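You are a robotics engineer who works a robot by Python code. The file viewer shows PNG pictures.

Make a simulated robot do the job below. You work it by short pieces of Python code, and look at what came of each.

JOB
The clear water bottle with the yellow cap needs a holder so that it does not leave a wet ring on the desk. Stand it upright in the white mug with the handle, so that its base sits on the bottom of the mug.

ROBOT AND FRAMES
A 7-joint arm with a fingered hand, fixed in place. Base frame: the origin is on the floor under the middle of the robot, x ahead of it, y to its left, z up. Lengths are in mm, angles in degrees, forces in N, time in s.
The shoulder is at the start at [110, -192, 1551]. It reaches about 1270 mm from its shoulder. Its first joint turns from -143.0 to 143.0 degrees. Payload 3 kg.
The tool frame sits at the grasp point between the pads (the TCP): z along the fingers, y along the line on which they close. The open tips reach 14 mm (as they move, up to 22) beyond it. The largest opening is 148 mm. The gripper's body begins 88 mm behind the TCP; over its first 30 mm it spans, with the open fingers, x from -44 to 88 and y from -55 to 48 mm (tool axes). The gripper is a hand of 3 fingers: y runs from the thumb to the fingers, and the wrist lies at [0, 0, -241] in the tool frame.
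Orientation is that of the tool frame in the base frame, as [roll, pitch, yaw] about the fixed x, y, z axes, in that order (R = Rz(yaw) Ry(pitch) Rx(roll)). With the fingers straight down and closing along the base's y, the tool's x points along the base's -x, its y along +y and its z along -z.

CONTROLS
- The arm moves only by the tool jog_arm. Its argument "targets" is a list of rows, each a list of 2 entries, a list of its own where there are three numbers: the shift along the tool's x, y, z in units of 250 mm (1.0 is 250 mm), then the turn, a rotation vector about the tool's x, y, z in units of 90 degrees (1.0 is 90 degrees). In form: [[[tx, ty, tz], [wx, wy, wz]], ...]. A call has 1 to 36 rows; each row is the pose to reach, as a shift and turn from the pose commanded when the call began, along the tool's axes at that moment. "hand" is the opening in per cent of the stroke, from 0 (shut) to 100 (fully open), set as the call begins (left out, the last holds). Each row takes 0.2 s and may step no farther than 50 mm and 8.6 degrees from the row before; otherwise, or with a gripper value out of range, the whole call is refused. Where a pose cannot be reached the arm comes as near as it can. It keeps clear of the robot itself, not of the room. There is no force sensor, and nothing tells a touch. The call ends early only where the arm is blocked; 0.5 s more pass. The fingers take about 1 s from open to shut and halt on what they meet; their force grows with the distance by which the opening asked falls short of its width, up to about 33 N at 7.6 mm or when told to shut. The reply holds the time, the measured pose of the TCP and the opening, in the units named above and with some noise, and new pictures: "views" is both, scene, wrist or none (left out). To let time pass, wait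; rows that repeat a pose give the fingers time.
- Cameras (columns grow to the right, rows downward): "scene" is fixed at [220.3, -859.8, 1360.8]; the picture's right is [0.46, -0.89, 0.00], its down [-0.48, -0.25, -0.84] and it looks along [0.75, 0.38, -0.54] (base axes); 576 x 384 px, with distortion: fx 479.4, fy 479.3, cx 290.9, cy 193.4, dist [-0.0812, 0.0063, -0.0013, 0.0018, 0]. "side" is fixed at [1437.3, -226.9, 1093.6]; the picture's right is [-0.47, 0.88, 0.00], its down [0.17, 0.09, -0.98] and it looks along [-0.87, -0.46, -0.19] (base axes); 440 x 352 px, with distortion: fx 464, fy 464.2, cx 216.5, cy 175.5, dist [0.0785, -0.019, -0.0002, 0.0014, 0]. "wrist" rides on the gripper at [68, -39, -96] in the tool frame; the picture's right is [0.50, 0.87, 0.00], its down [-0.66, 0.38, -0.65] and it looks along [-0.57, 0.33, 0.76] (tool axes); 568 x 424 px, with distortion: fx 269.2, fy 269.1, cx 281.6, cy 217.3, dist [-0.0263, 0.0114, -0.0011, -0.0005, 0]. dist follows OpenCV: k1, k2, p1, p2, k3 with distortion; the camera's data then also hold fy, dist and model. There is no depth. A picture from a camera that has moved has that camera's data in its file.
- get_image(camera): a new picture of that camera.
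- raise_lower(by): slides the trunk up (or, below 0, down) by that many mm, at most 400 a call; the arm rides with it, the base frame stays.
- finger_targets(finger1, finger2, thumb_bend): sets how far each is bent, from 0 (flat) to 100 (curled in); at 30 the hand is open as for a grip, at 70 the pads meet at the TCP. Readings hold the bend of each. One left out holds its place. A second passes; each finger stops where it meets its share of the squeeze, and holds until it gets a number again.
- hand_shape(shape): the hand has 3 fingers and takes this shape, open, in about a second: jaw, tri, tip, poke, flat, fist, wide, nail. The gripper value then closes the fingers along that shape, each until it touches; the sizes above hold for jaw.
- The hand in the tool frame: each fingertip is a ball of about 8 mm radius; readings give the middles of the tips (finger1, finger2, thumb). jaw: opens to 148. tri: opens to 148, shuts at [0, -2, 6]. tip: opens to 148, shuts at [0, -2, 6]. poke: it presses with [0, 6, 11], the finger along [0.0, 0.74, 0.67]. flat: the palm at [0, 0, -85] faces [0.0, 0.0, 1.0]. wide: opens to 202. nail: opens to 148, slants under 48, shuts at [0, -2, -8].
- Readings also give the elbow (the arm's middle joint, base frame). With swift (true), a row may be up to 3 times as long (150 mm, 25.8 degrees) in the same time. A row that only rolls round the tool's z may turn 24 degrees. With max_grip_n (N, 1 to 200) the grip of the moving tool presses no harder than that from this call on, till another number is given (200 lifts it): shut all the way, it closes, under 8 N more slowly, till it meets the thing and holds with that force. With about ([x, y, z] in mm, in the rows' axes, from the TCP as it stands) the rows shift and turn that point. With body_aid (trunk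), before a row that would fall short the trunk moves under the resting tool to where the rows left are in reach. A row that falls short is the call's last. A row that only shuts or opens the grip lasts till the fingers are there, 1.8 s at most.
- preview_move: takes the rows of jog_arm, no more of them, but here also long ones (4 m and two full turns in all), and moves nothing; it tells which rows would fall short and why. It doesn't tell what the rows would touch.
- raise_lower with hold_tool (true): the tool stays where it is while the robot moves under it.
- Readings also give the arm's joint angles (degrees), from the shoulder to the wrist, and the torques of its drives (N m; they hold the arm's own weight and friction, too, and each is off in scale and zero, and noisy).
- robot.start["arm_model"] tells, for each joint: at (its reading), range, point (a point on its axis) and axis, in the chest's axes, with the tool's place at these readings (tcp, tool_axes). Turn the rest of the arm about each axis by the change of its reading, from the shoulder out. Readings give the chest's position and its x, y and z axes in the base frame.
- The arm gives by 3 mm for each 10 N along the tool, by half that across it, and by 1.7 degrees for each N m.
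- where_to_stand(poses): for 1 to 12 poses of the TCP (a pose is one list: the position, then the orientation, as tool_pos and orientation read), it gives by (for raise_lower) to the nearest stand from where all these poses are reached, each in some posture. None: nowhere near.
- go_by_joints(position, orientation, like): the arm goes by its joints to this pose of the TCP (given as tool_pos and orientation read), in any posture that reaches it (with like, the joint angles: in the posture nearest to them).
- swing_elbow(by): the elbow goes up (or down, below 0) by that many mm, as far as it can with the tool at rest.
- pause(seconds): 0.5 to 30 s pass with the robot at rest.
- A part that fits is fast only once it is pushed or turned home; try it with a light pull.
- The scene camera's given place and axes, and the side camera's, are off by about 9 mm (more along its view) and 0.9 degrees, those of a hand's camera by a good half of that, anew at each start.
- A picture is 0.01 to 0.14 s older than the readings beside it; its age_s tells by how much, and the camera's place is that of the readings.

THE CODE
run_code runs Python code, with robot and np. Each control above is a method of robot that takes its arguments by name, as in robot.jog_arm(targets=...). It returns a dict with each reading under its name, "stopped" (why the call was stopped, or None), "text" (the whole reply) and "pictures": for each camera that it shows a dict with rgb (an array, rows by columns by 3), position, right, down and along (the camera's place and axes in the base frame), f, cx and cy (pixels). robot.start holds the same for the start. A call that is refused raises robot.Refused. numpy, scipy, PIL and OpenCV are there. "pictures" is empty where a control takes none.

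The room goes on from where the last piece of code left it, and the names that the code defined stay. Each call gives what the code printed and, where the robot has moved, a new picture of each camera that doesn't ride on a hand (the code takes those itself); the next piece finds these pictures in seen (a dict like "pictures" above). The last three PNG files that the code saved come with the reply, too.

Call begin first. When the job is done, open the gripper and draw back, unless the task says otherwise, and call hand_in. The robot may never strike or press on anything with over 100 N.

Request:
begin()

```text
The code runs in /workdir/runs/start0.
clock: 0.0
tool_pos: [805.8, -410.4, 1090.6]
orientation: [179.9, 0.0, 179.9]
gripper_width: 148.0
shape: jaw
bend: [30.0, 30.0, 30.0]
fingertips: [[71.1, 40.5, 5.5], [-71.2, 40.2, 5.8], [0.5, -81.4, 6.6]]
joint angles: [68.8, 24.5, -36.4, 8.6, -18.0, -39.4, -95.4]
joint torques: [-0.19, 13.41, -4.58, 4.19, -0.07, -0.01, 0.01]
elbow: [546.9, -385.6, 1341.4]
trunk travel left (down, up): [-669.0, 221.0]
chest position: [3.2, -3.3, 1465.9]
chest axes: [[1.0, 0.0002, -0.0019], [-0.0002, 1.0, 0.0022], [0.0019, -0.0022, 1.0]]
at 0 s; pictures: scene, side
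```

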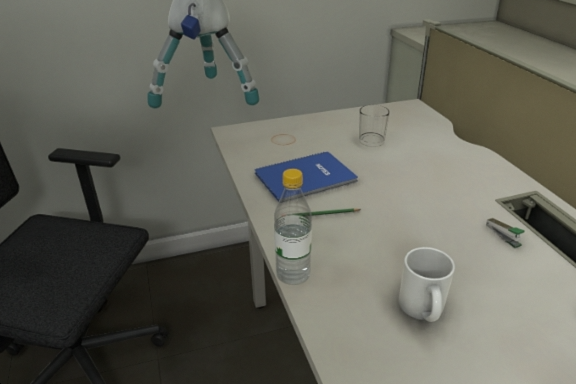

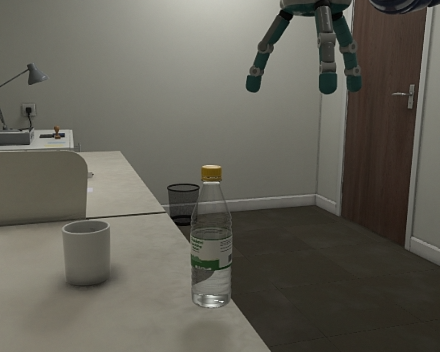

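```python
import numpy as np, cv2
from PIL import Image
print(robot.start.keys())
print(robot.start['text'])
print(robot.start['arm_model'])
P={}
for c in ['scene','side','wrist']:
    r=robot.get_image(camera=c)
    p=r['pictures'][c]; P[c]=p
    print(c,{k:v for k,v in p.items() if k!='rgb'})
    im=Image.fromarray(p['rgb']); im.resize((im.width*2,im.height*2),Image.LANCZOS).save(c+'.png')
```

```text
dict_keys(['stopped', 'text', 'clock', 'tool_pos', 'orientation', 'gripper_width', 'shape', 'bend', 'fingertips', 'joint angles', 'joint torques', 'elbow', 'trunk travel left (down, up)', 'chest position', 'chest axes', 'pictures', 'arm_model'])
clock: 0.0
tool_pos: [805.8, -410.4, 1090.6]
orientation: [179.9, 0.0, 179.9]
gripper_width: 148.0
shape: jaw
bend: [30.0, 30.0, 30.0]
fingertips: [[71.1, 40.5, 5.5], [-71.2, 40.2, 5.8], [0.5, -81.4, 6.6]]
joint angles: [68.8, 24.5, -36.4, 8.6, -18.0, -39.4, -95.4]
joint torques: [-0.19, 13.41, -4.58, 4.19, -0.07, -0.01, 0.01]
elbow: [546.9, -385.6, 1341.4]
trunk travel left (down, up): [-669.0, 221.0]
chest position: [3.2, -3.3, 1465.9]
chest axes: [[1.0, 0.0002, -0.0019], [-0.0002, 1.0, 0.0022], [0.0019, -0.0022, 1.0]]
{'at': [68.81, 24.49, -36.39, 8.58, -17.98, -39.38, -95.42], 'range': [[-141.0, 141.0], [-24.0, 37.0], [-36.0, 36.0], [-17.0, 37.0], [-164.0, 164.0], [-39.0, 39.0], [-172.0, 172.0]], 'point': [[107.1, -188.6, 85.7], [141.1, -275.8, -123.6], [234.9, -387.2, -164.1], [545.8, -381.1, -122.3], [615.6, -387.6, -84.6], [803.1, -405.5, -129.4], [803.1, -405.7, -189.4]], 'axis': [[0.0019, -0.0022, -1.0], [-2.7973, -1.0841, -0.0028], [-0.202, 0.5263, -1.9189], [0.221, -3.8457, -1.078], [0.8773, -0.0822, 0.4729], [-0.2838, -2.9865, 0.0077], [0.0014, -0.0027, -1.0]], 'slides': [False, False, False, False, False, False, False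], 'tcp': [803.4, -406.2, -370.1], 'tool_axes': [[-1.0, 0.0001, -0.0014], [0.0001, 1.0, -0.0027], [0.0014, -0.0027, -1.0]]}
scene {'position': array([ 220.3, -859.8, 1360.8]), 'right': array([ 0.4565, -0.8897,  0.    ]), 'down': array([-0.4848, -0.2487, -0.8385]), 'along': array([ 0.7461,  0.3828, -0.5449]), 'f': 479.4, 'cx': 290.9, 'cy': 193.4, 'fy': 479.3, 'dist': array([-0.0812,  0.0063, -0.0013,  0.0018,  0.    ]), 'model': 'radial', 'age_s': 0.108}
side {'position': array([1437.3, -226.9, 1093.6]), 'right': array([-0.4667,  0.8844,  0.    ]), 'down': array([ 0.1717,  0.0906, -0.981 ]), 'along': array([-0.8676, -0.4578, -0.1941]), 'f': 464.0, 'cx': 216.5, 'cy': 175.5, 'fy': 464.2, 'dist': array([ 0.0785, -0.019 , -0.0002,  0.0014,  0.    ]), 'model': 'radial', 'age_s': 0.105}
wrist {'position': array([ 741.1, -450.6, 1186.9]), 'right': array([-0.4996,  0.8663,  0.0017]), 'down': array([0.6559, 0.3771, 0.6538]), 'along': array([ 0.5657,  0.3277, -0.7566]), 'f': 269.2, 'cx': 281.6, 'cy': 217.3, 'fy': 269.1, 'dist': array([-0.0263,  0.0114, -0.0011, -0.0005,  0.    ]), 'model': 'radial', 'age_s': 0.025}
at 0 s; pictures: scene.png, side.png, wrist.png
```

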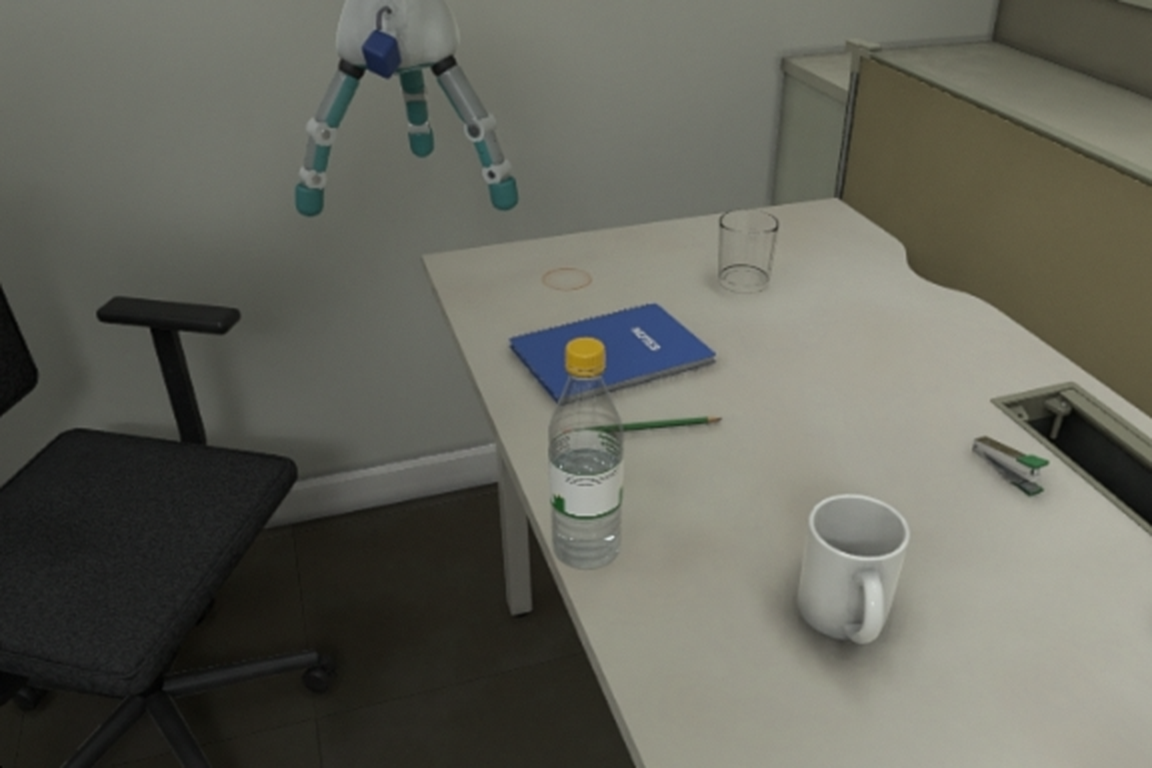

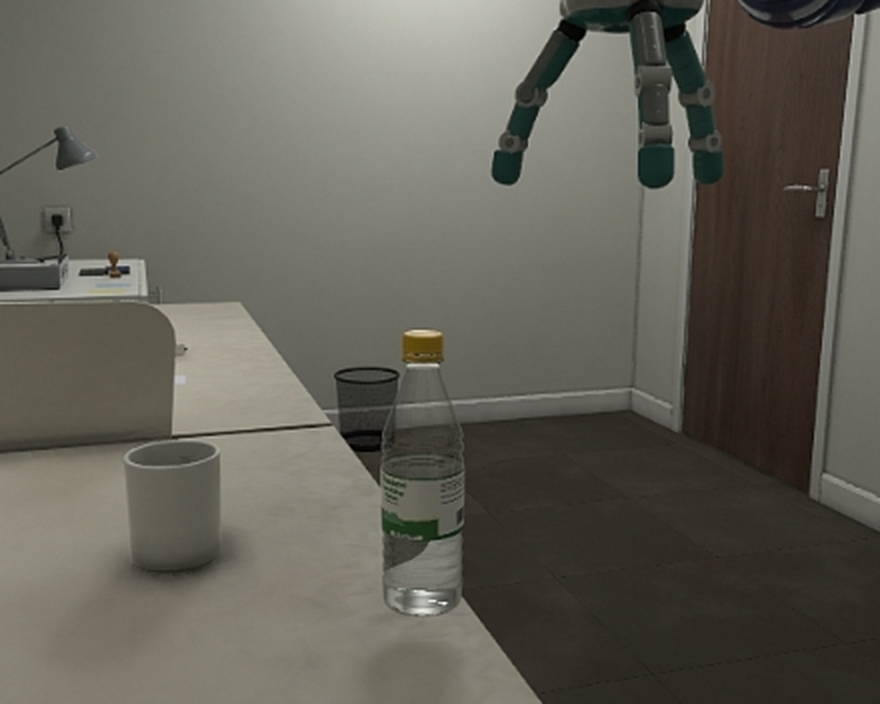

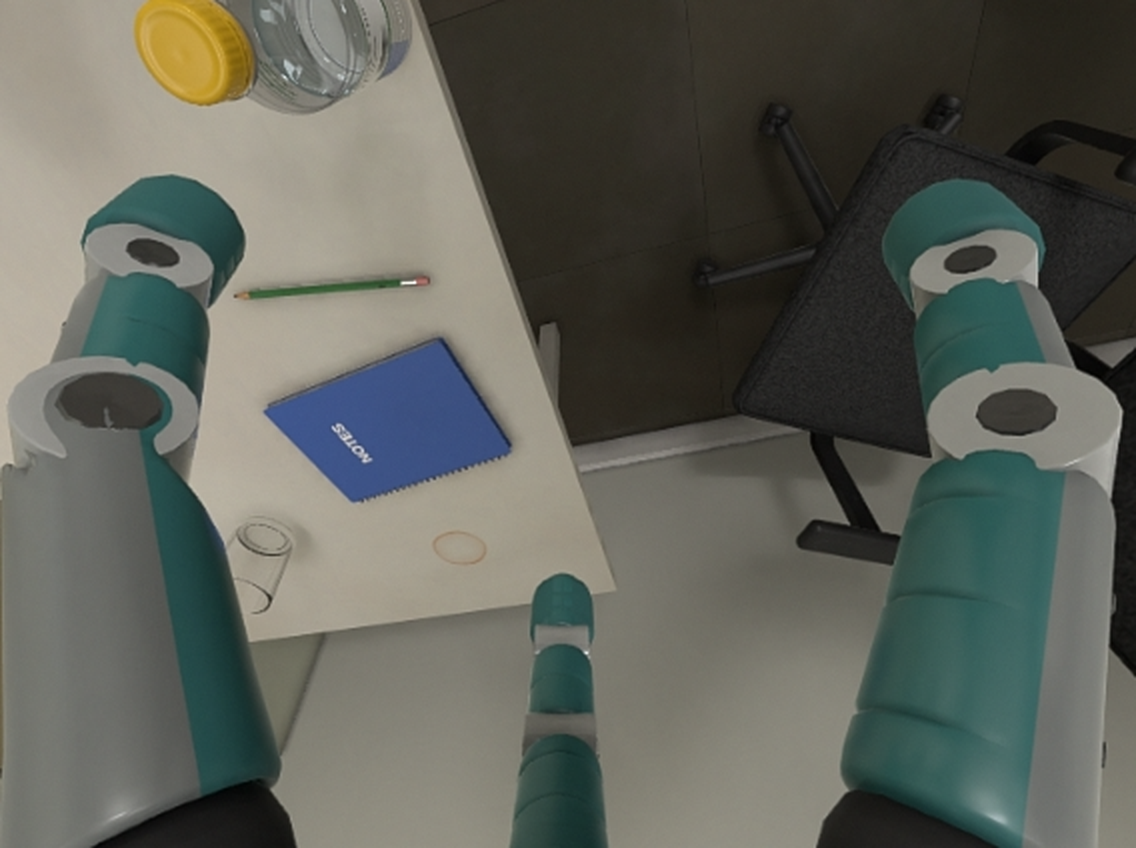

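```python
from scipy.spatial.transform import Rotation as Rot
def Kof(p): return np.array([[p['f'],0,p['cx']],[0,p.get('fy',p['f']),p['cy']],[0,0,1.]])
def ray(p,uv):
    n=cv2.undistortPoints(np.array([[uv]],float),Kof(p),np.array(p['dist'],float))[0,0]
    d=p['right']*n[0]+p['down']*n[1]+p['along']
    return np.array(p['position'],float),d/np.linalg.norm(d)
def proj(p,X):
    X=np.atleast_2d(X)-p['position']
    c=np.stack([X@p['right'],X@p['down'],X@p['along']],1)
    uv,_=cv2.projectPoints(c.astype(float),np.zeros(3),np.zeros(3),Kof(p),np.array(p['dist'],float))
    return uv[:,0]
def tri(rays):
    A=np.zeros((3,3));b=np.zeros(3)
    for o,d in rays:
        M=np.eye(3)-np.outer(d,d);A+=M;b+=M@o
    X=np.linalg.solve(A,b)
    return X,[float(np.linalg.norm(np.cross(X-o,d))) for o,d in rays]
def onz(p,uv,z):
    o,d=ray(p,uv); return o+d*(z-o[2])/d[2]
def h(u,v,s=2): return ((u+.5)/s-.5,(v+.5)/s-.5)
np.set_printoptions(precision=1,suppress=True)
print('cap top',tri([ray(P['scene'],h(585,347)),ray(P['side'],h(423,333)),ray(P['wrist'],h(180,50))]))
print('cap top',tri([ray(P['scene'],h(585,347)),ray(P['side'],h(423,333))]))
print('bottle base',tri([ray(P['scene'],h(587,546)),ray(P['side'],h(422,601))]))
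print('mug rim',tri([ray(P['scene'],h(859,526)),ray(P['side'],h(172,454))]))
print('mug base',tri([ray(P['scene'],h(845,605)),ray(P['side'],h(176,558))]))
R=Rot.from_euler('xyz',robot.start['orientation'],degrees=True).as_matrix()
tips=np.array(robot.start['tool_pos'])+np.array(robot.start['fingertips'])@R.T
print(tips)
for c in P: print(c,(proj(P[c],tips)+.5)*2-.5)
print('pencil tip',tri([ray(P['scene'],h(721,420)),ray(P['wrist'],h(234,297))]))
print('desk corner',tri([ray(P['scene'],h(422,256)),ray(P['wrist'],h(616,590))]))
print('ring',tri([ray(P['scene'],h(566,279)),ray(P['wrist'],h(459,547))]))
def crop(p,box,s,name):
    im=Image.fromarray(p['rgb']).crop(box); im.resize((im.width*s,im.height*s),Image.BICUBIC).save(name)
crop(P['scene'],(250,150,480,340),5,'a.png')
crop(P['side'],(40,150,260,320),5,'b.png')
```

```text
cap top (array([ 821.5, -556.2,  966. ]), [3.8003152446743846, 5.616528031270049, 3.1606709842725698])
cap top (array([ 813.7, -561.5,  968.1]), [3.2668987179753652, 3.266898717975188])
bottle base (array([ 819.3, -560.5,  748.6]), [2.7747984651703996, 2.774798465170489])
mug rim (array([ 848.2, -793.9,  845.1]), [3.1463752159597096, 3.146375215959728])
mug base (array([ 851.3, -794.7,  750.5]), [1.1957592324387083, 1.1957592324385735])
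[[ 734.8 -369.8 1085.2]
 [ 877.1 -370.3 1084.9]
 [ 805.2 -491.8 1083.9]]
scene [[317.9 202.8]
 [426.4 147.2]
 [503.1 199.8]]
side [[712.9 177.8]
 [661.1 181.4]
 [517.8 180.9]]
wrist [[952.1 220.9]
 [568.  592. ]
 [204.5 218.5]]
pencil tip (array([1077.6, -595.8,  743.5]), [0.6944095046289319, 0.6944095046287254])
desk corner (array([1312.8,  -24. ,  725. ]), [3.9464942819858413, 3.9464942819859217])
ring (array([1297.7, -283.4,  752. ]), [2.7884340381175874, 2.78843403811751])
at 0 s; pictures: a.png, b.png
```

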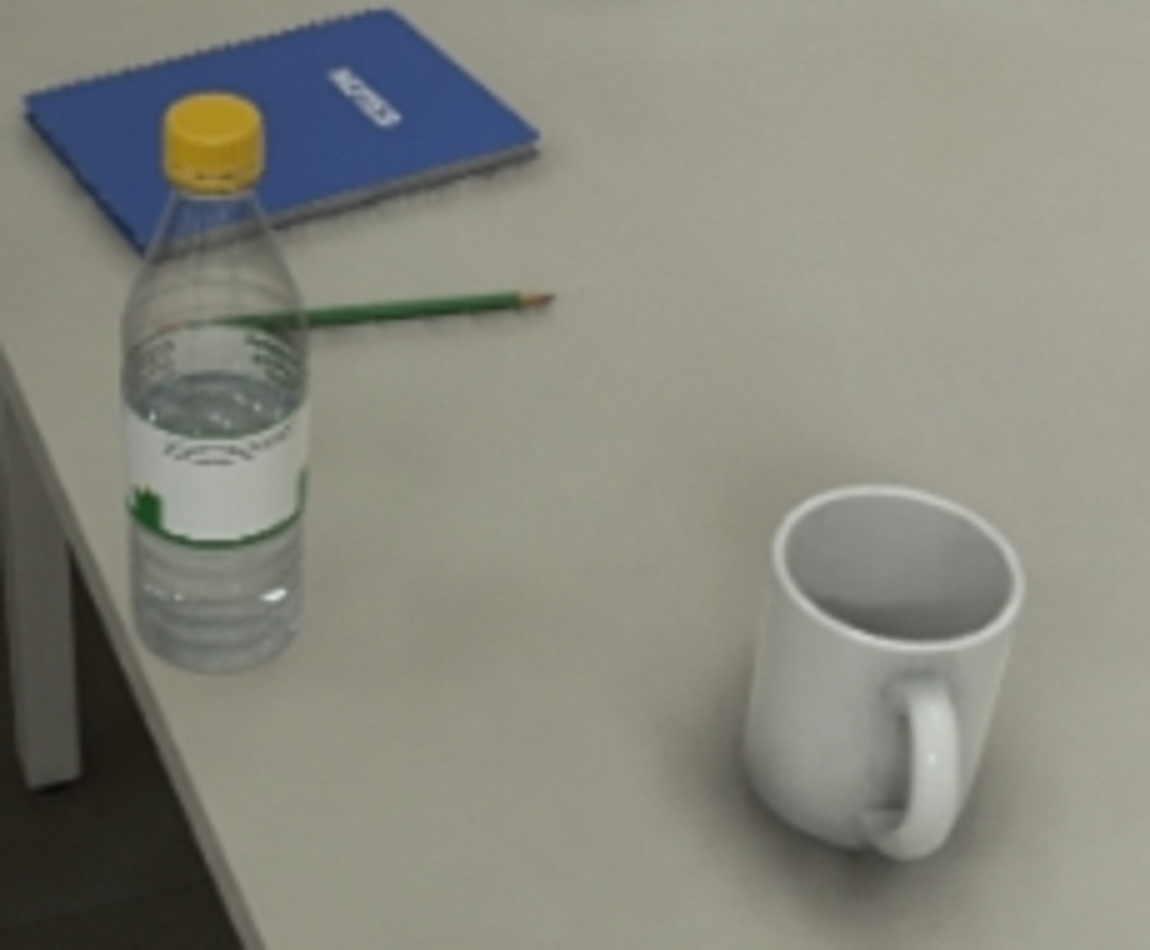

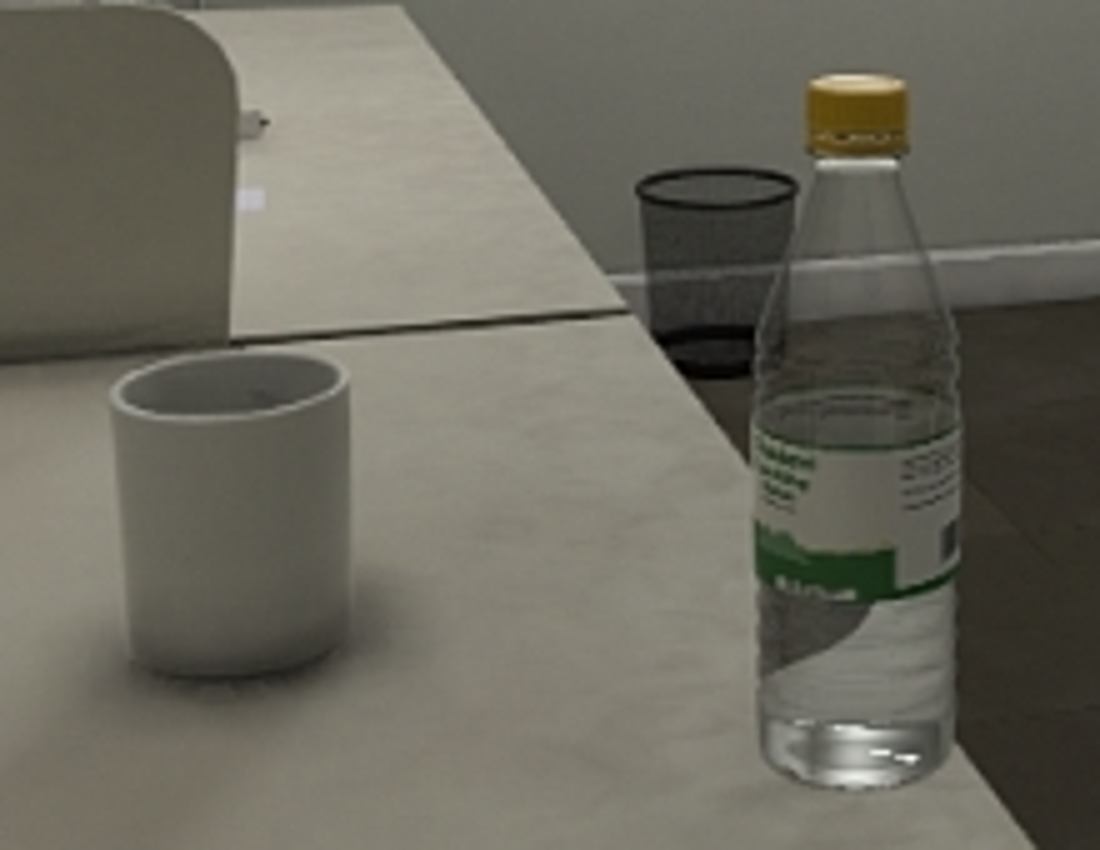

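```python
S={'r':robot.start}
def RofO(o): return Rot.from_euler('xyz',o,degrees=True).as_matrix()
def OofR(R): return Rot.from_matrix(R).as_euler('xyz',degrees=True)
S['p']=np.array(robot.start['tool_pos'],float); S['R']=RofO(robot.start['orientation'])
def rows_to(p,R,step=30,astep=6,n=None,smooth=True):
    dp=S['R'].T@(np.array(p,float)-S['p']); rv=Rot.from_matrix(S['R'].T@R).as_rotvec(degrees=True)
    if n is None: n=int(max(1,np.ceil(np.linalg.norm(dp)/step),np.ceil(np.linalg.norm(rv)/astep)))
    ts=[(i+1)/n for i in range(n)]
    return [[list(map(float,dp*t/250)),list(map(float,rv*t/90))] for t in ts]
def show(r):
    print({k:r.get(k) for k in ['stopped','clock','tool_pos','orientation','gripper_width','bend','joint angles','elbow','trunk travel left (down, up)']})
def move(p,R=None,step=30,astep=6,n=None,**kw):
    if R is None: R=S['R']
    rows=rows_to(p,R,step,astep,n)
    r=robot.jog_arm(targets=rows,**kw)
    S['r']=r; show(r)
    pm=np.array(r['tool_pos']); Rm=RofO(r['orientation'])
    e=np.linalg.norm(pm-p); ea=np.degrees(Rot.from_matrix(Rm.T@R).magnitude())
    if r['stopped'] or e>6 or ea>3:
        print('OFF',e,ea,r['text']); S['p']=pm;S['R']=Rm
    else:
        S['p']=np.array(p,float);S['R']=R
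    return r
def prev(p,R=None):
    if R is None: R=S['R']
    r=robot.preview_move(targets=rows_to(p,R,40,8)); print(r['text'])
def Rdown(yaw): return RofO([180,0,yaw])
camT=np.array([68,-39,-96.]); camR=np.array([0.5,0.866,0]); 
def lookpose(campos,yaw,tilt):
    R=Rdown(yaw)@Rot.from_rotvec(camR*np.radians(tilt)).as_matrix()
    return np.array(campos)-R@camT,R
for yaw in [180,90,30,0,-60,-90]:
    p,R=lookpose([850,-794,1150],yaw,30)
    print(yaw,p,OofR(R),R@np.array([-.57,.33,.76]),R[:,2])
    prev(p,R)
```

```text
180 [ 867.3 -784.3 1027.7] [-163.9  -25.7  176.3] [ 0.2  0.1 -1. ] [-0.4 -0.3 -0.9]
would fall short: row 5, 6, 7, 8, 9, 10 (row 5: the arm can't take that pose from this posture; short by 34.0 mm and 3.0 degrees; no clear posture reaches the last pose from here; with body_aid the robot looks for a place from which the rows are in reach)
fingertips at the last pose, as now bent (base frame): [[799.0, -742.0, 1045.0], [927.0, -750.0, 983.0], [871.0, -864.0, 1045.0]]
90 [ 859.7 -811.3 1027.7] [-163.9  -25.7   86.3] [ 0.1 -0.2 -1. ] [-0.3  0.4 -0.9]
would fall short: row 4, 5, 6, 7, 8, 9, 10, 11, 12 (row 4: the arm can't take that pose from this posture; short by 6.0 mm and 1.0 degrees; no clear posture reaches the last pose from here; with body_aid the robot looks for a place from which the rows are in reach)
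fingertips at the last pose, as now bent (base frame): [[903.0, -742.0, 1045.0], [895.0, -870.0, 984.0], [780.0, -813.0, 1045.0]]
30 [ 839.9 -811.1 1027.7] [-163.9  -25.7   26.3] [-0.1 -0.2 -1. ] [ 0.2  0.4 -0.9]
would fall short: row 7, 8, 9, 10, 11, 12, 13, 14, 15, 16, 17, 18, 19 (row 7: the arm can't take that pose from this posture; short by 6.0 mm and 2.0 degrees; no clear posture reaches the last pose from here; with body_aid the robot looks for a place from which the rows are in reach)
fingertips at the last pose, as now bent (base frame): [[922.0, -813.0, 1045.0], [807.0, -870.0, 984.0], [799.0, -742.0, 1045.0]]
0 [ 832.7 -803.7 1027.7] [-163.9  -25.7   -3.7] [-0.2 -0.1 -1. ] [ 0.4  0.3 -0.9]
would fall short: row 11, 12, 13, 14, 15, 16, 17, 18, 19, 20, 21, 22, 23 (row 11: the arm can't take that pose from this posture; short by 16.0 mm and 7.0 degrees; no clear posture reaches the last pose from here; it does with the tool turned by [-9.0, -10.0, -7.0] degrees about the base axes; with body_aid the robot looks for a place from which the rows are in reach)
fingertips at the last pose, as now bent (base frame): [[903.0, -845.0, 1045.0], [775.0, -837.0, 984.0], [831.0, -722.0, 1045.0]]
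-60 [ 832.9 -783.9 1027.7] [-163.9  -25.7  -63.7] [-0.2  0.1 -1. ] [ 0.4 -0.2 -0.9]
would fall short: row 11, 12, 13, 14, 15, 16 (row 11: joint 7 at its end (1 is at the shoulder); short by 22.0 mm and 7.0 degrees; another posture of the arm reaches the last pose; with body_aid the robot looks for a place from which the rows are in reach)
fingertips at the last pose, as now bent (base frame): [[832.0, -864.0, 1045.0], [775.0, -749.0, 984.0], [903.0, -741.0, 1045.0]]
-90 [ 840.3 -776.7 1027.7] [-163.9  -25.7  -93.7] [-0.1  0.2 -1. ] [ 0.3 -0.4 -0.9]
would fall short: row 10, 11, 12 (row 10: joint 7 at its end (1 is at the shoulder); short by 8.0 mm and 2.0 degrees; another posture of the arm reaches the last pose; with body_aid the robot looks for a place from which the rows are in reach)
fingertips at the last pose, as now bent (base frame): [[799.0, -845.0, 1045.0], [807.0, -717.0, 983.0], [922.0, -774.0, 1045.0]]
at 0 s; pictures: scene, side
```

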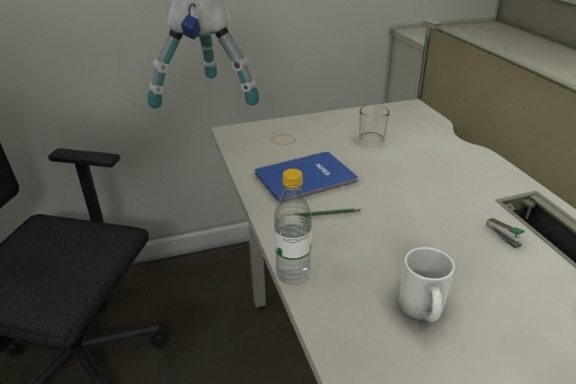

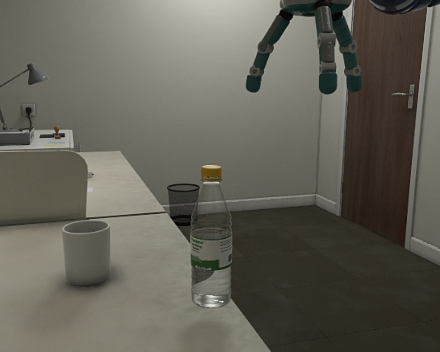

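```python
def wts(ps):
    r=robot.where_to_stand(poses=[list(map(float,p))+list(map(float,OofR(R))) for p,R in ps]); print(r['text'])
for yaw in [180,120,90,0]:
    R=Rdown(yaw); print('yaw',yaw)
    for p in [[817,-560,955],[817,-560,1085],[850,-794,1085],[850,-794,960]]:
        wts([(p,R)])
    wts([(p,R) for p in [[817,-560,955],[817,-560,1085],[850,-794,1085],[850,-794,960]]])
def Rside(az,pitch=0,flip=1):
    z=np.array([np.cos(np.radians(az))*np.cos(np.radians(pitch)),np.sin(np.radians(az))*np.cos(np.radians(pitch)),-np.sin(np.radians(pitch))])
    y=flip*np.array([np.sin(np.radians(az)),-np.cos(np.radians(az)),0]); x=np.cross(y,z)
    return np.stack([x,y,z],1)
for az in [-20,-40,-60]:
  for fl in [1,-1]:
    R=Rside(az,0,fl); print(az,fl,R[:,0])
    wts([(p,R) for p in [[817,-560,880],[817,-560,1000],[850,-794,1000],[850,-794,885]]])
```

```text
yaw 180
by: -200.0
by: -100.0
by: None
by: None
by: None
yaw 120
by: -200.0
by: -100.0
by: None
by: None
by: None
yaw 90
by: -200.0
by: -100.0
by: None
by: None
by: None
yaw 0
by: -200.0
by: -100.0
by: None
by: None
by: None
-20 1 [0. 0. 1.]
code4:16: UserWarning: Gimbal lock detected. Setting third angle to zero since it is not possible to uniquely determine all angles.
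  wts([(p,R) for p in [[817,-560,880],[817,-560,1000],[850,-794,1000],[850,-794,885]]])
by: -300.0
-20 -1 [-0.  0. -1.]
by: -300.0
-40 1 [0. 0. 1.]
by: -300.0
-40 -1 [-0.  0. -1.]
by: -300.0
-60 1 [0. 0. 1.]
by: -300.0
-60 -1 [-0.  0. -1.]
by: -300.0
at 0 s; pictures: scene, side
```

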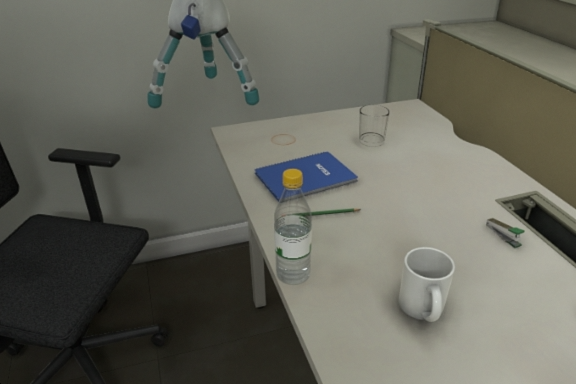

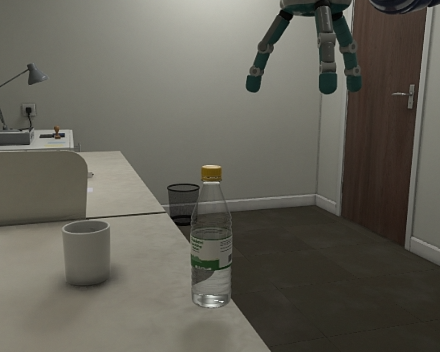

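```python
import warnings; warnings.filterwarnings('ignore')
def Rtilt(az,tilt,yaw):
    # tool z leans outward toward azimuth az by tilt
    ax=np.array([np.sin(np.radians(az)),-np.cos(np.radians(az)),0])
    return Rot.from_rotvec(ax*np.radians(tilt)).as_matrix()@Rdown(yaw)
def wq(ps):
    r=robot.where_to_stand(poses=[list(map(float,p))+list(map(float,OofR(R))) for p,R in ps]); return r['text']
for t in [5,10,15,20,25,30,40]:
    R=Rtilt(-38,t,142)
    print(t,R[:,2]*100,[wq([(p,R)]) for p in [[817,-560,955],[817,-560,1075],[850,-794,1075],[850,-794,960]]], wq([(p,R) for p in [[817,-560,955],[817,-560,1075],[850,-794,1075],[850,-794,960]]]))
```

```text
5 [  6.9  -5.4 -99.6] ['by: -100.0', 'by: 0.0', 'by: None', 'by: None'] by: None
10 [ 13.7 -10.7 -98.5] ['by: -100.0', 'by: 0.0', 'by: None', 'by: None'] by: None
15 [ 20.4 -15.9 -96.6] ['by: 0.0', 'by: 0.0', 'by: None', 'by: None'] by: None
20 [ 27.  -21.1 -94. ] ['by: 0.0', 'by: 0.0', 'by: None', 'by: None'] by: None
25 [ 33.3 -26.  -90.6] ['by: 0.0', 'by: 0.0', 'by: -200.0', 'by: -300.0'] by: -100.0
30 [ 39.4 -30.8 -86.6] ['by: 0.0', 'by: 0.0', 'by: -200.0', 'by: -300.0'] by: -300.0
40 [ 50.7 -39.6 -76.6] ['by: 0.0', 'by: 0.0', 'by: -100.0', 'by: -200.0'] by: -200.0
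at 0 s; pictures: scene, side
```

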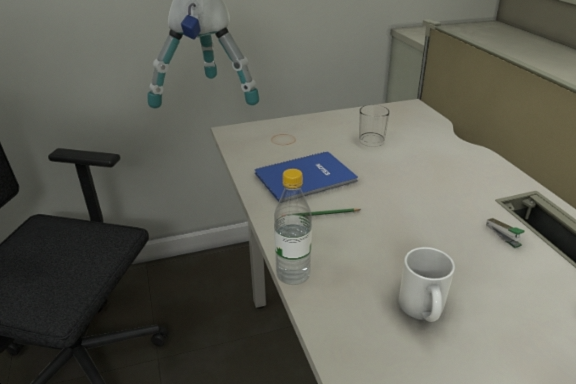

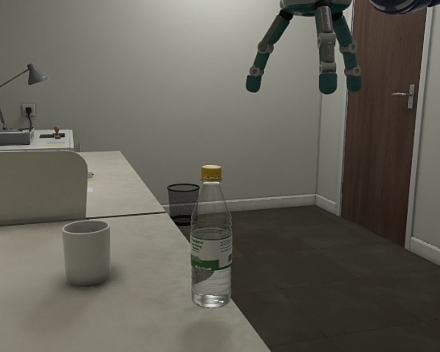

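```python
OBS=[]
def snap(cams=('scene','side','wrist'),tag=''):
    d={'tag':tag}
    for c in cams:
        r=robot.get_image(camera=c); d[c]=r['pictures'][c]
    for k in ['tool_pos','orientation','fingertips','bend']:
        d[k]=r.get(k,S['r'].get(k))
    OBS.append(d); return d
print(robot.get_image(camera='side').keys())
snap(tag='start')
ims=[]
for b in [(40,40,20),(50,50,25),(58,58,30),(64,64,35),(68,68,40)]:
    r=robot.finger_targets(finger1=b[0],finger2=b[1],thumb_bend=b[2]); S['r']=r
    print(b,r['bend'],r['fingertips'],r['gripper_width'])
    d=snap(tag='bend%d'%b[0])
    ims.append(np.vstack([d['side']['rgb'][0:120,220:400],d['scene']['rgb'][0:120,110:290]]))
im=Image.fromarray(np.hstack(ims)); im.resize((im.width*2,im.height*2),Image.BICUBIC).save('a.png')
```

```text
dict_keys(['stopped', 'text', 'taken', 'pictures'])
(40, 40, 20) [40.0, 40.0, 30.0] [[55.1, 31.8, 5.9], [-55.5, 31.7, 6.1], [-0.4, -94.5, 0.4]] 121.9
(50, 50, 25) [50.0, 50.0, 31.0] [[39.4, 22.8, 6.4], [-39.1, 23.5, 6.0], [0.1, -90.3, 2.5]] 105.2
(58, 58, 30) [57.0, 57.0, 31.0] [[27.6, 16.2, 5.8], [-28.0, 16.5, 6.4], [0.3, -84.4, 5.1]] 89.8
(64, 64, 35) [64.0, 64.0, 37.0] [[17.1, 10.1, 6.3], [-16.9, 9.9, 6.5], [-0.1, -74.2, 5.9]] 70.5
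(68, 68, 40) [68.0, 68.0, 42.0] [[10.9, 6.6, 6.1], [-10.3, 6.3, 5.9], [-0.1, -62.8, 5.8]] 54.9
at 6 s; pictures: scene, side, a.png
```

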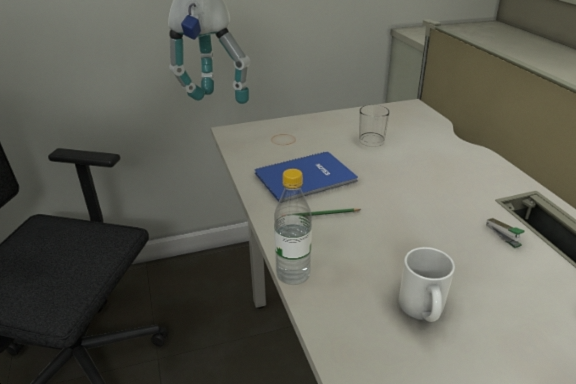

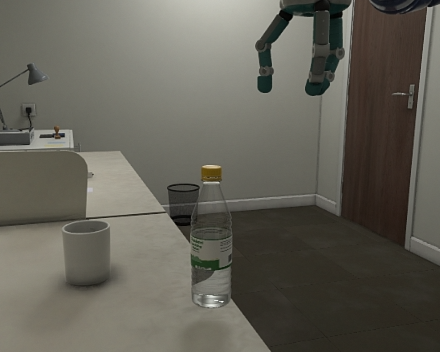

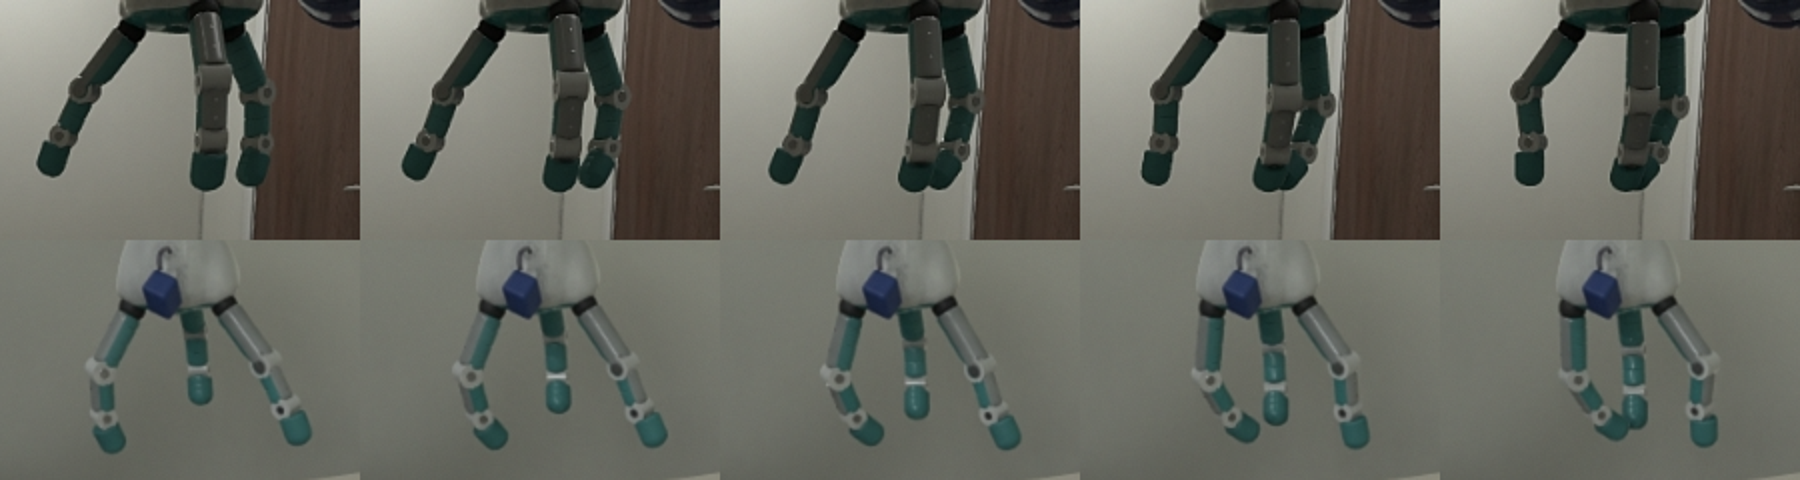

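```python
r=robot.finger_targets(finger1=61,finger2=61,thumb_bend=24); S['r']=r; print(r['fingertips'])
R1=Rtilt(-30,40,150)
print(R1*100, Rside(-30,50,1)*100)
prev([805,-410,1100],R1)
for pitch in [0,15,30]:
    R=Rside(-35,pitch,1)
    print(pitch,[wq([(p,R)]) for p in [[740,-540,875],[800,-585,875],[800,-585,1000],[833,-819,1000],[833,-819,880]]],wq([(p,R) for p in [[740,-540,875],[800,-585,875],[800,-585,1000],[833,-819,1000],[833,-819,880]]]))
```

```text
[[22.4, 11.6, 5.7], [-22.1, 12.7, 6.6], [-0.5, -91.5, 2.2]]
[[-66.3  50.   55.7]
 [ 38.3  86.6 -32.1]
 [-64.3   0.  -76.6]] [[ 66.3 -50.   55.7]
 [-38.3 -86.6 -32.1]
 [ 64.3   0.  -76.6]]
would fall short: row 1, 2, 3, 4, 5, 6, 7 (row 1: joint 3, 6 at its end (1 is at the shoulder); short by 1.0 mm and 7.0 degrees; another posture of the arm reaches the last pose; with body_aid the robot looks for a place from which the rows are in reach)
fingertips at the last pose, as now bent (base frame): [[800.0, -393.0, 1083.0], [829.0, -409.0, 1111.0], [761.0, -490.0, 1100.0]]
0 ['by: -100.0', 'by: -100.0', 'by: 0.0', 'by: -200.0', 'by: -300.0'] by: -300.0
15 ['by: 0.0', 'by: -100.0', 'by: 0.0', 'by: -100.0', 'by: -300.0'] by: -200.0
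30 ['by: 0.0', 'by: 0.0', 'by: 0.0', 'by: -100.0', 'by: -300.0'] by: -200.0
at 7 s; pictures: scene, side
```

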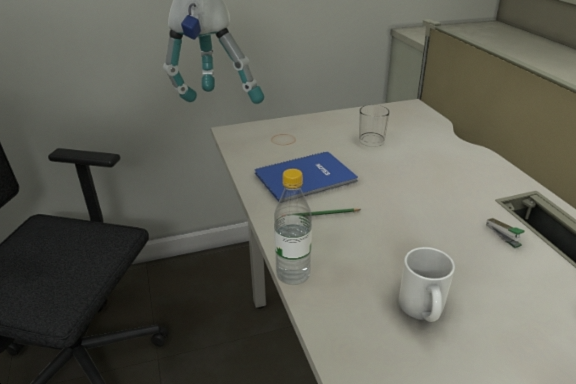

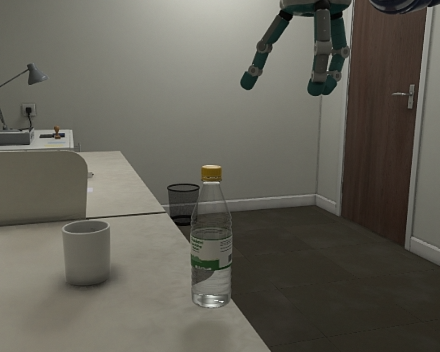

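```python
from scipy.optimize import least_squares
AM=robot.start['arm_model']
q0=np.array(AM['at']); rng=np.array(AM['range']); pts=np.array(AM['point']); axs=np.array(AM['axis'])
C0=np.array(robot.start['chest position']); CA=np.array(robot.start['chest axes']).T
def fk(q,dz=0):
    R=np.eye(3);t=np.zeros(3);J=[]
    for i in range(7):
        J.append(R@pts[i]+t)
        Ri=Rot.from_rotvec(axs[i]*np.radians(q[i]-q0[i])).as_matrix()
        t=R@(pts[i]-Ri@pts[i])+t; R=R@Ri
    p=R@np.array(AM['tcp'])+t; Rt=R@np.array(AM['tool_axes']).T
    c=C0+[0,0,dz]
    return CA@p+c, CA@Rt, np.array(J)@CA.T+c
mid=rng.mean(1); half=(rng[:,1]-rng[:,0])/2
def ik(p,R,dz,qi,w=2.0):
    def f(q):
        a,b,_=fk(q,dz)
        return np.r_[a-p,Rot.from_matrix(b@R.T).as_rotvec()*300,w*((q-mid)/half)**3]
    s=least_squares(f,np.clip(qi,rng[:,0]+.1,rng[:,1]-.1),bounds=(rng[:,0],rng[:,1]),max_nfev=60)
    return s.x,np.linalg.norm(s.fun[:6])
print(fk(q0)[0]); print(fk(q0)[2])
rs=np.random.RandomState(0)
for dz in [-250,-350]:
  for name,p,R in [('grasp',[800,-585,875],Rside(-35,10)),('place',[833,-819,880],Rside(-35,10)),('high',[833,-819,1000],Rside(-35,10))]:
    sols=[]
    for k in range(8):
        q,e=ik(np.array(p),R,dz,mid+half*rs.uniform(-.8,.8,7))
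        if e<1 and not any(np.abs(q-s).max()<8 for s in sols): sols.append(q)
    for q in sols: print(dz,name,q,'elbow',fk(q,dz)[2][3])
```

```text
[ 806.  -408.5 1093.4]
[[ 110.5 -192.1 1551. ]
 [ 144.1 -278.8 1341.4]
 [ 237.9 -390.1 1300.5]
 [ 548.8 -384.  1341.7]
 [ 618.7 -390.6 1379.3]
 [ 806.1 -408.4 1334.1]
 [ 806.  -408.4 1274.1]]
-250 grasp [  54.1    6.7  -21.6   18.1  162.4    6.2 -113. ] elbow [ 485.3 -272.3  771.4]
-250 grasp [ -31.7    4.    34.3    5.   -92.8   -1.8 -106.2] elbow [ 418.2 -281.5  856.8]
-250 place [  35.4   17.4    2.2    7.7 -124.3    1.7 -143.6] elbow [ 523.9 -456.8  871.8]
-250 place [ 33.1  17.   14.7  18.7  32.8 -15.9  82. ] elbow [ 435.5 -527.2  887.1]
-250 place [ 64.7  27.7 -14.1  -2.9  -8.    2.5  94.5] elbow [ 502.4 -572.6 1111.8]
-250 place [ 27.   17.9  19.7  15.1  45.3 -13.4  72.2] elbow [ 435.5 -523.3  922.2]
-250 high [ 27.5  19.8  20.   19.1  36.  -19.5  85.5] elbow [ 443.6 -534.7  959.8]
-250 high [ 63.8  17.8 -15.4  24.   -0.  -24.7  72. ] elbow [ 496.9 -515.6  905.3]
-250 high [ 18.3  21.8  26.5  12.4  52.  -15.5  65.5] elbow [ 447.1 -511.2 1018. ]
-250 high [ 90.9  24.1 -25.    0.   90.6  -1.6 -15.2] elbow [ 385.  -634.9 1054.1]
-250 high [ 16.6  23.4  27.7   7.8  64.8 -13.7  44.8] elbow [ 450.  -506.6 1050.4]
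-250 high [ 20.8  20.9  24.9  15.   45.7 -16.8  74.9] elbow [ 444.7 -518.2  997.2]
-350 grasp [   4.3   10.2   26.8   16.2 -157.3    8.7  -67.5] elbow [ 413.6 -414.5  747.2]
-350 grasp [ 16.6  12.4  24.   33.3  18.4 -30.3 125.3] elbow [ 403.7 -467.4  756.8]
-350 grasp [ -5.6  34.7  26.2 -10.1 -24.7   7.1 100. ] elbow [ 523.1 -348.3 1140.2]
-350 grasp [  55.1    9.8  -24.2   19.6  155.5   11.  -108.7] elbow [ 521.6 -300.   722.9]
-350 grasp [141.  -19.  -35.5  -3.6  -0.9   4.7 -57.5] elbow [ 378.8 -407.6  800.2]
-350 place [ 17.4  22.7  27.3   7.6  68.2 -13.2  42. ] elbow [ 447.6 -509.7  937.4]
-350 place [ 65.1  31.8 -15.   -4.6  -7.7   1.3 100.3] elbow [ 500.3 -554.7 1098.5]
-350 place [ 54.1  31.8  -8.4  -5.5 -20.4   2.5 111.3] elbow [ 525.9 -534.7 1101.1]
-350 place [ 89.6  24.8 -24.    0.1  75.8  -1.8   1.6] elbow [ 388.  -637.3  965.6]
-350 place [ 26.8  19.4  20.5  18.5  37.2 -18.4  84.3] elbow [ 441.1 -531.2  853.4]
-350 high [ 50.7  35.2  -8.1  -6.5 -39.4   0.4 133.6] elbow [ 526.9 -492.1 1175.5]
-350 high [  21.9   24.1   13.3    4.9 -131.1    6.  -131.8] elbow [ 551.6 -466.2  931. ]
-350 high [ 91.6  24.1 -28.6   0.4 132.8   0.9 -57.4] elbow [ 403.2 -609.3  964.5]
at 7 s; pictures: none, as the robot has not moved
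```

```python
r=robot.raise_lower(by=-150,hold_tool=True); S['r']=r; show(r); print(r['text'])
S['p']=np.array(r['tool_pos']);S['R']=RofO(r['orientation'])
prev([805,-410,1100],R1)
```

```text
{'stopped': None, 'clock': 9.9, 'tool_pos': [807.8, -411.6, 1091.1], 'orientation': [179.9, -0.1, 179.9], 'gripper_width': 92.4, 'bend': [61.0, 61.0, 30.0], 'joint angles': [69.6, 35.3, -33.1, 5.7, 16.5, -39.4, -86.3], 'elbow': [550.4, -426.4, 1342.0], 'trunk travel left (down, up)': [-519.0, 371.0]}
clock: 9.9
tool_pos: [807.8, -411.6, 1091.1]
orientation: [179.9, -0.1, 179.9]
gripper_width: 92.4
shape: fingers
bend: [61.0, 61.0, 30.0]
fingertips: [[22.4, 11.6, 5.7], [-22.1, 12.7, 6.6], [-0.1, -93.6, 2.2]]
joint angles: [69.6, 35.3, -33.1, 5.7, 16.5, -39.4, -86.3]
joint torques: [-0.29, 12.18, 3.78, 4.75, -0.11, -0.09, 0.01]
elbow: [550.4, -426.4, 1342.0]
trunk travel left (down, up): [-519.0, 371.0]
chest position: [3.1, -3.1, 1313.7]
chest axes: [[1.0, 0.0, -0.0019], [0.0, 1.0, 0.0024], [0.0019, -0.0024, 1.0]]
would fall short: row 2, 3, 4, 5, 6, 7 (row 2: joint 3, 6 at its end (1 is at the shoulder); short by 2.0 mm and 9.0 degrees; another posture of the arm reaches the last pose; with body_aid the robot looks for a place from which the rows are in reach)
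fingertips at the last pose, as now bent (base frame): [[798.0, -391.0, 1082.0], [827.0, -408.0, 1111.0], [758.0, -490.0, 1100.0]]
at 10 s; pictures: scene, side
```

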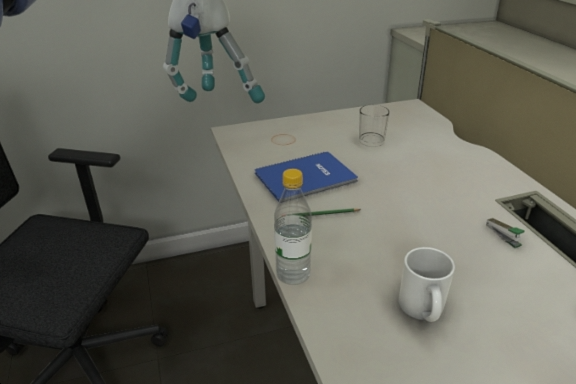

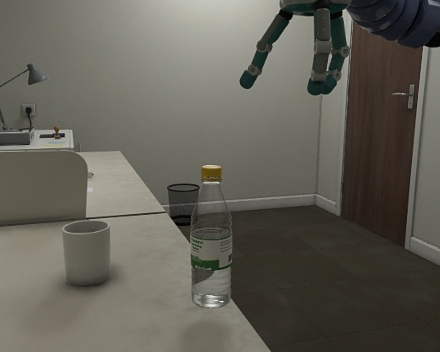

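```python
W=S['p']-241*S['R'][:,2]
R1=Rtilt(-30,45,150); p1=W+241*R1[:,2]+[10,-20,-20]; print(p1)
prev(p1,R1)
```

```text
[ 965.8 -517.2 1141.7]
every row is in reach
fingertips at the last pose, as now bent (base frame): [[961.0, -499.0, 1123.0], [988.0, -515.0, 1154.0], [919.0, -597.0, 1142.0]]
at 10 s; pictures: scene, side
```

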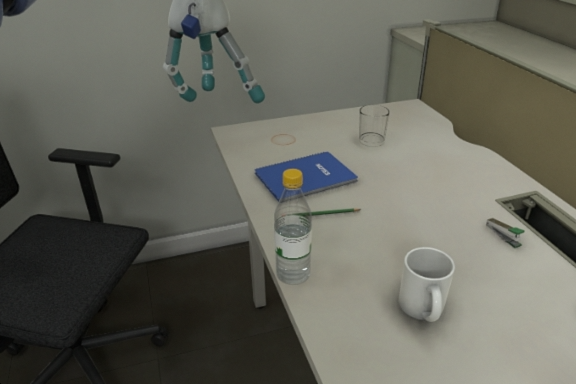

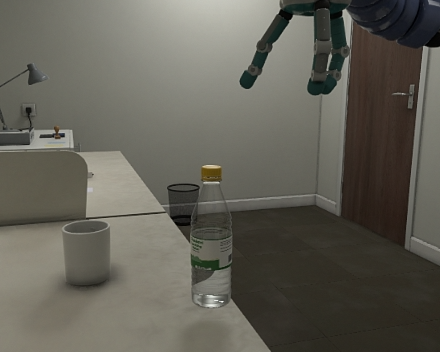

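```python
move(p1,R1,step=20,astep=4)
d=snap(tag='lean')
Rz=lambda a: Rot.from_euler('z',a,degrees=True).as_matrix()
move(p1,R1@Rz(90),astep=8)
d=snap(tag='roll90')
prev(p1,R1@Rz(180))
Image.fromarray(np.hstack([OBS[-2]['wrist']['rgb'],OBS[-1]['wrist']['rgb']])).save('a.png')
```

```text
{'stopped': None, 'clock': 14.0, 'tool_pos': [964.1, -515.5, 1143.7], 'orientation': [179.7, 45.2, 150.0], 'gripper_width': 92.4, 'bend': [61.0, 61.0, 30.0], 'joint angles': [51.7, 23.3, -29.0, 15.7, -36.3, -31.4, -80.6], 'elbow': [578.6, -340.6, 1199.9], 'trunk travel left (down, up)': [-519.0, 371.0]}
{'stopped': None, 'clock': 16.9, 'tool_pos': [963.6, -516.8, 1142.7], 'orientation': [135.1, -0.1, 60.1], 'gripper_width': 92.4, 'bend': [61.0, 61.0, 30.0], 'joint angles': [36.5, 22.6, -18.4, 19.0, -29.5, -33.6, 4.6], 'elbow': [601.7, -333.2, 1182.3], 'trunk travel left (down, up)': [-519.0, 371.0]}
every row is in reach
fingertips at the last pose, as now bent (base frame): [[976.0, -535.0, 1154.0], [949.0, -520.0, 1123.0], [1012.0, -436.0, 1142.0]]
at 17 s; pictures: scene, side, a.png
```

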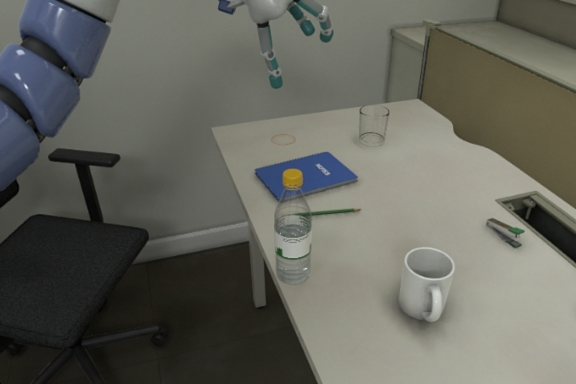

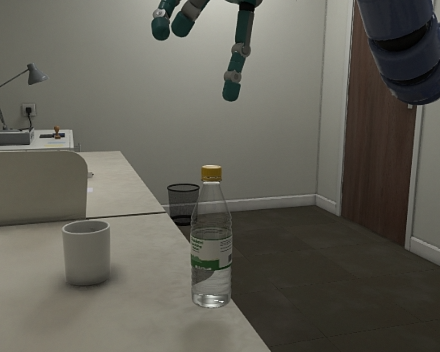

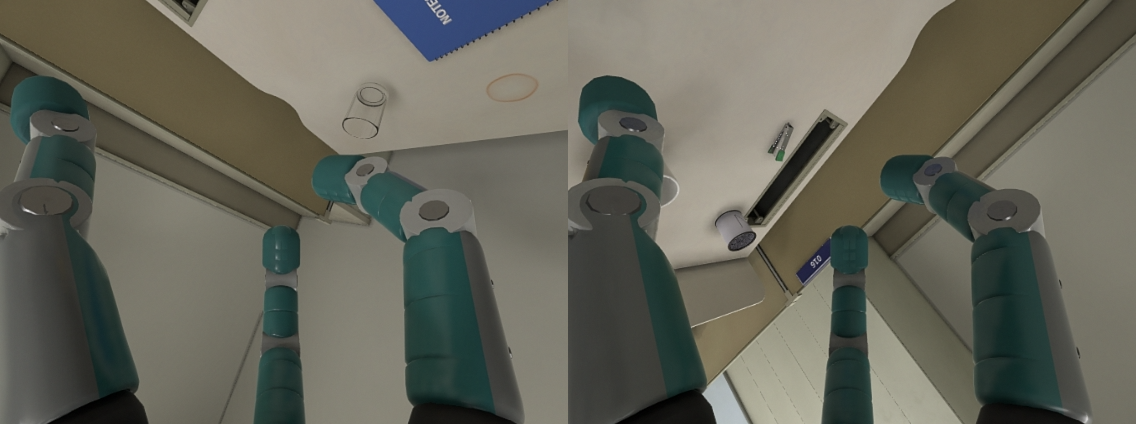

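```python
move(p1,R1@Rz(180),astep=8)
d=snap(tag='roll180')
R2=Rside(-38,45,1); p2=np.array([850,-794,1190])-R2@camT; print(p2)
prev(p2,R2)
```

```text
{'stopped': None, 'clock': 19.8, 'tool_pos': [964.1, -515.4, 1142.3], 'orientation': [-179.9, -45.0, -30.2], 'gripper_width': 92.4, 'bend': [61.0, 61.0, 30.0], 'joint angles': [32.2, 22.4, -14.8, 19.8, -26.2, -34.2, 94.3], 'elbow': [605.1, -330.5, 1174.7], 'trunk travel left (down, up)': [-519.0, 371.0]}
[ 841.6 -836.9 1074. ]
every row is in reach
fingertips at the last pose, as now bent (base frame): [[849.0, -857.0, 1087.0], [824.0, -838.0, 1056.0], [898.0, -763.0, 1074.0]]
at 20 s; pictures: scene, side
```

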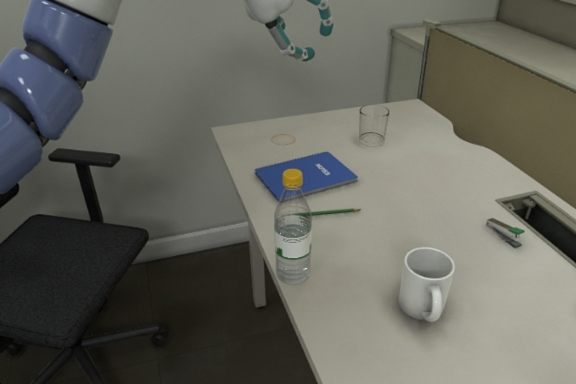

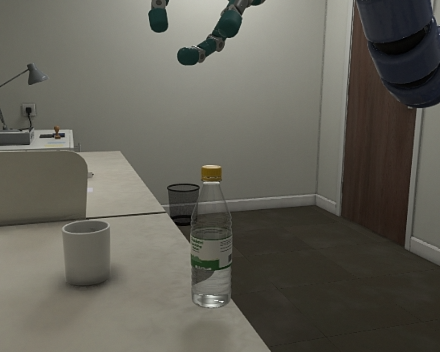

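```python
def big(p,name,s=2):
    im=Image.fromarray(p['rgb']); im.resize((im.width*s,im.height*s),Image.LANCZOS).save(name)
move([900,-680,1110],Rside(-34,45,1),step=25)
d=snap(tag='mid'); big(d['wrist'],'a.png')
move(p2,R2,step=25)
d=snap(tag='overmug'); big(d['wrist'],'b.png')
```

```text
{'stopped': None, 'clock': 21.9, 'tool_pos': [897.9, -679.9, 1111.1], 'orientation': [-179.8, -45.0, -34.1], 'gripper_width': 92.4, 'bend': [61.0, 61.0, 30.0], 'joint angles': [42.3, 21.7, -11.4, 19.7, -15.6, -33.1, 89.5], 'elbow': [560.8, -444.8, 1149.8], 'trunk travel left (down, up)': [-519.0, 371.0]}
{'stopped': None, 'clock': 23.7, 'tool_pos': [841.5, -835.1, 1076.4], 'orientation': [-179.7, -44.8, -38.2], 'gripper_width': 92.4, 'bend': [61.0, 61.0, 30.0], 'joint angles': [51.9, 23.2, -7.9, 15.6, -4.2, -29.2, 87.1], 'elbow': [507.5, -559.2, 1154.5], 'trunk travel left (down, up)': [-519.0, 371.0]}
at 24 s; pictures: scene, side, a.png, b.png
```

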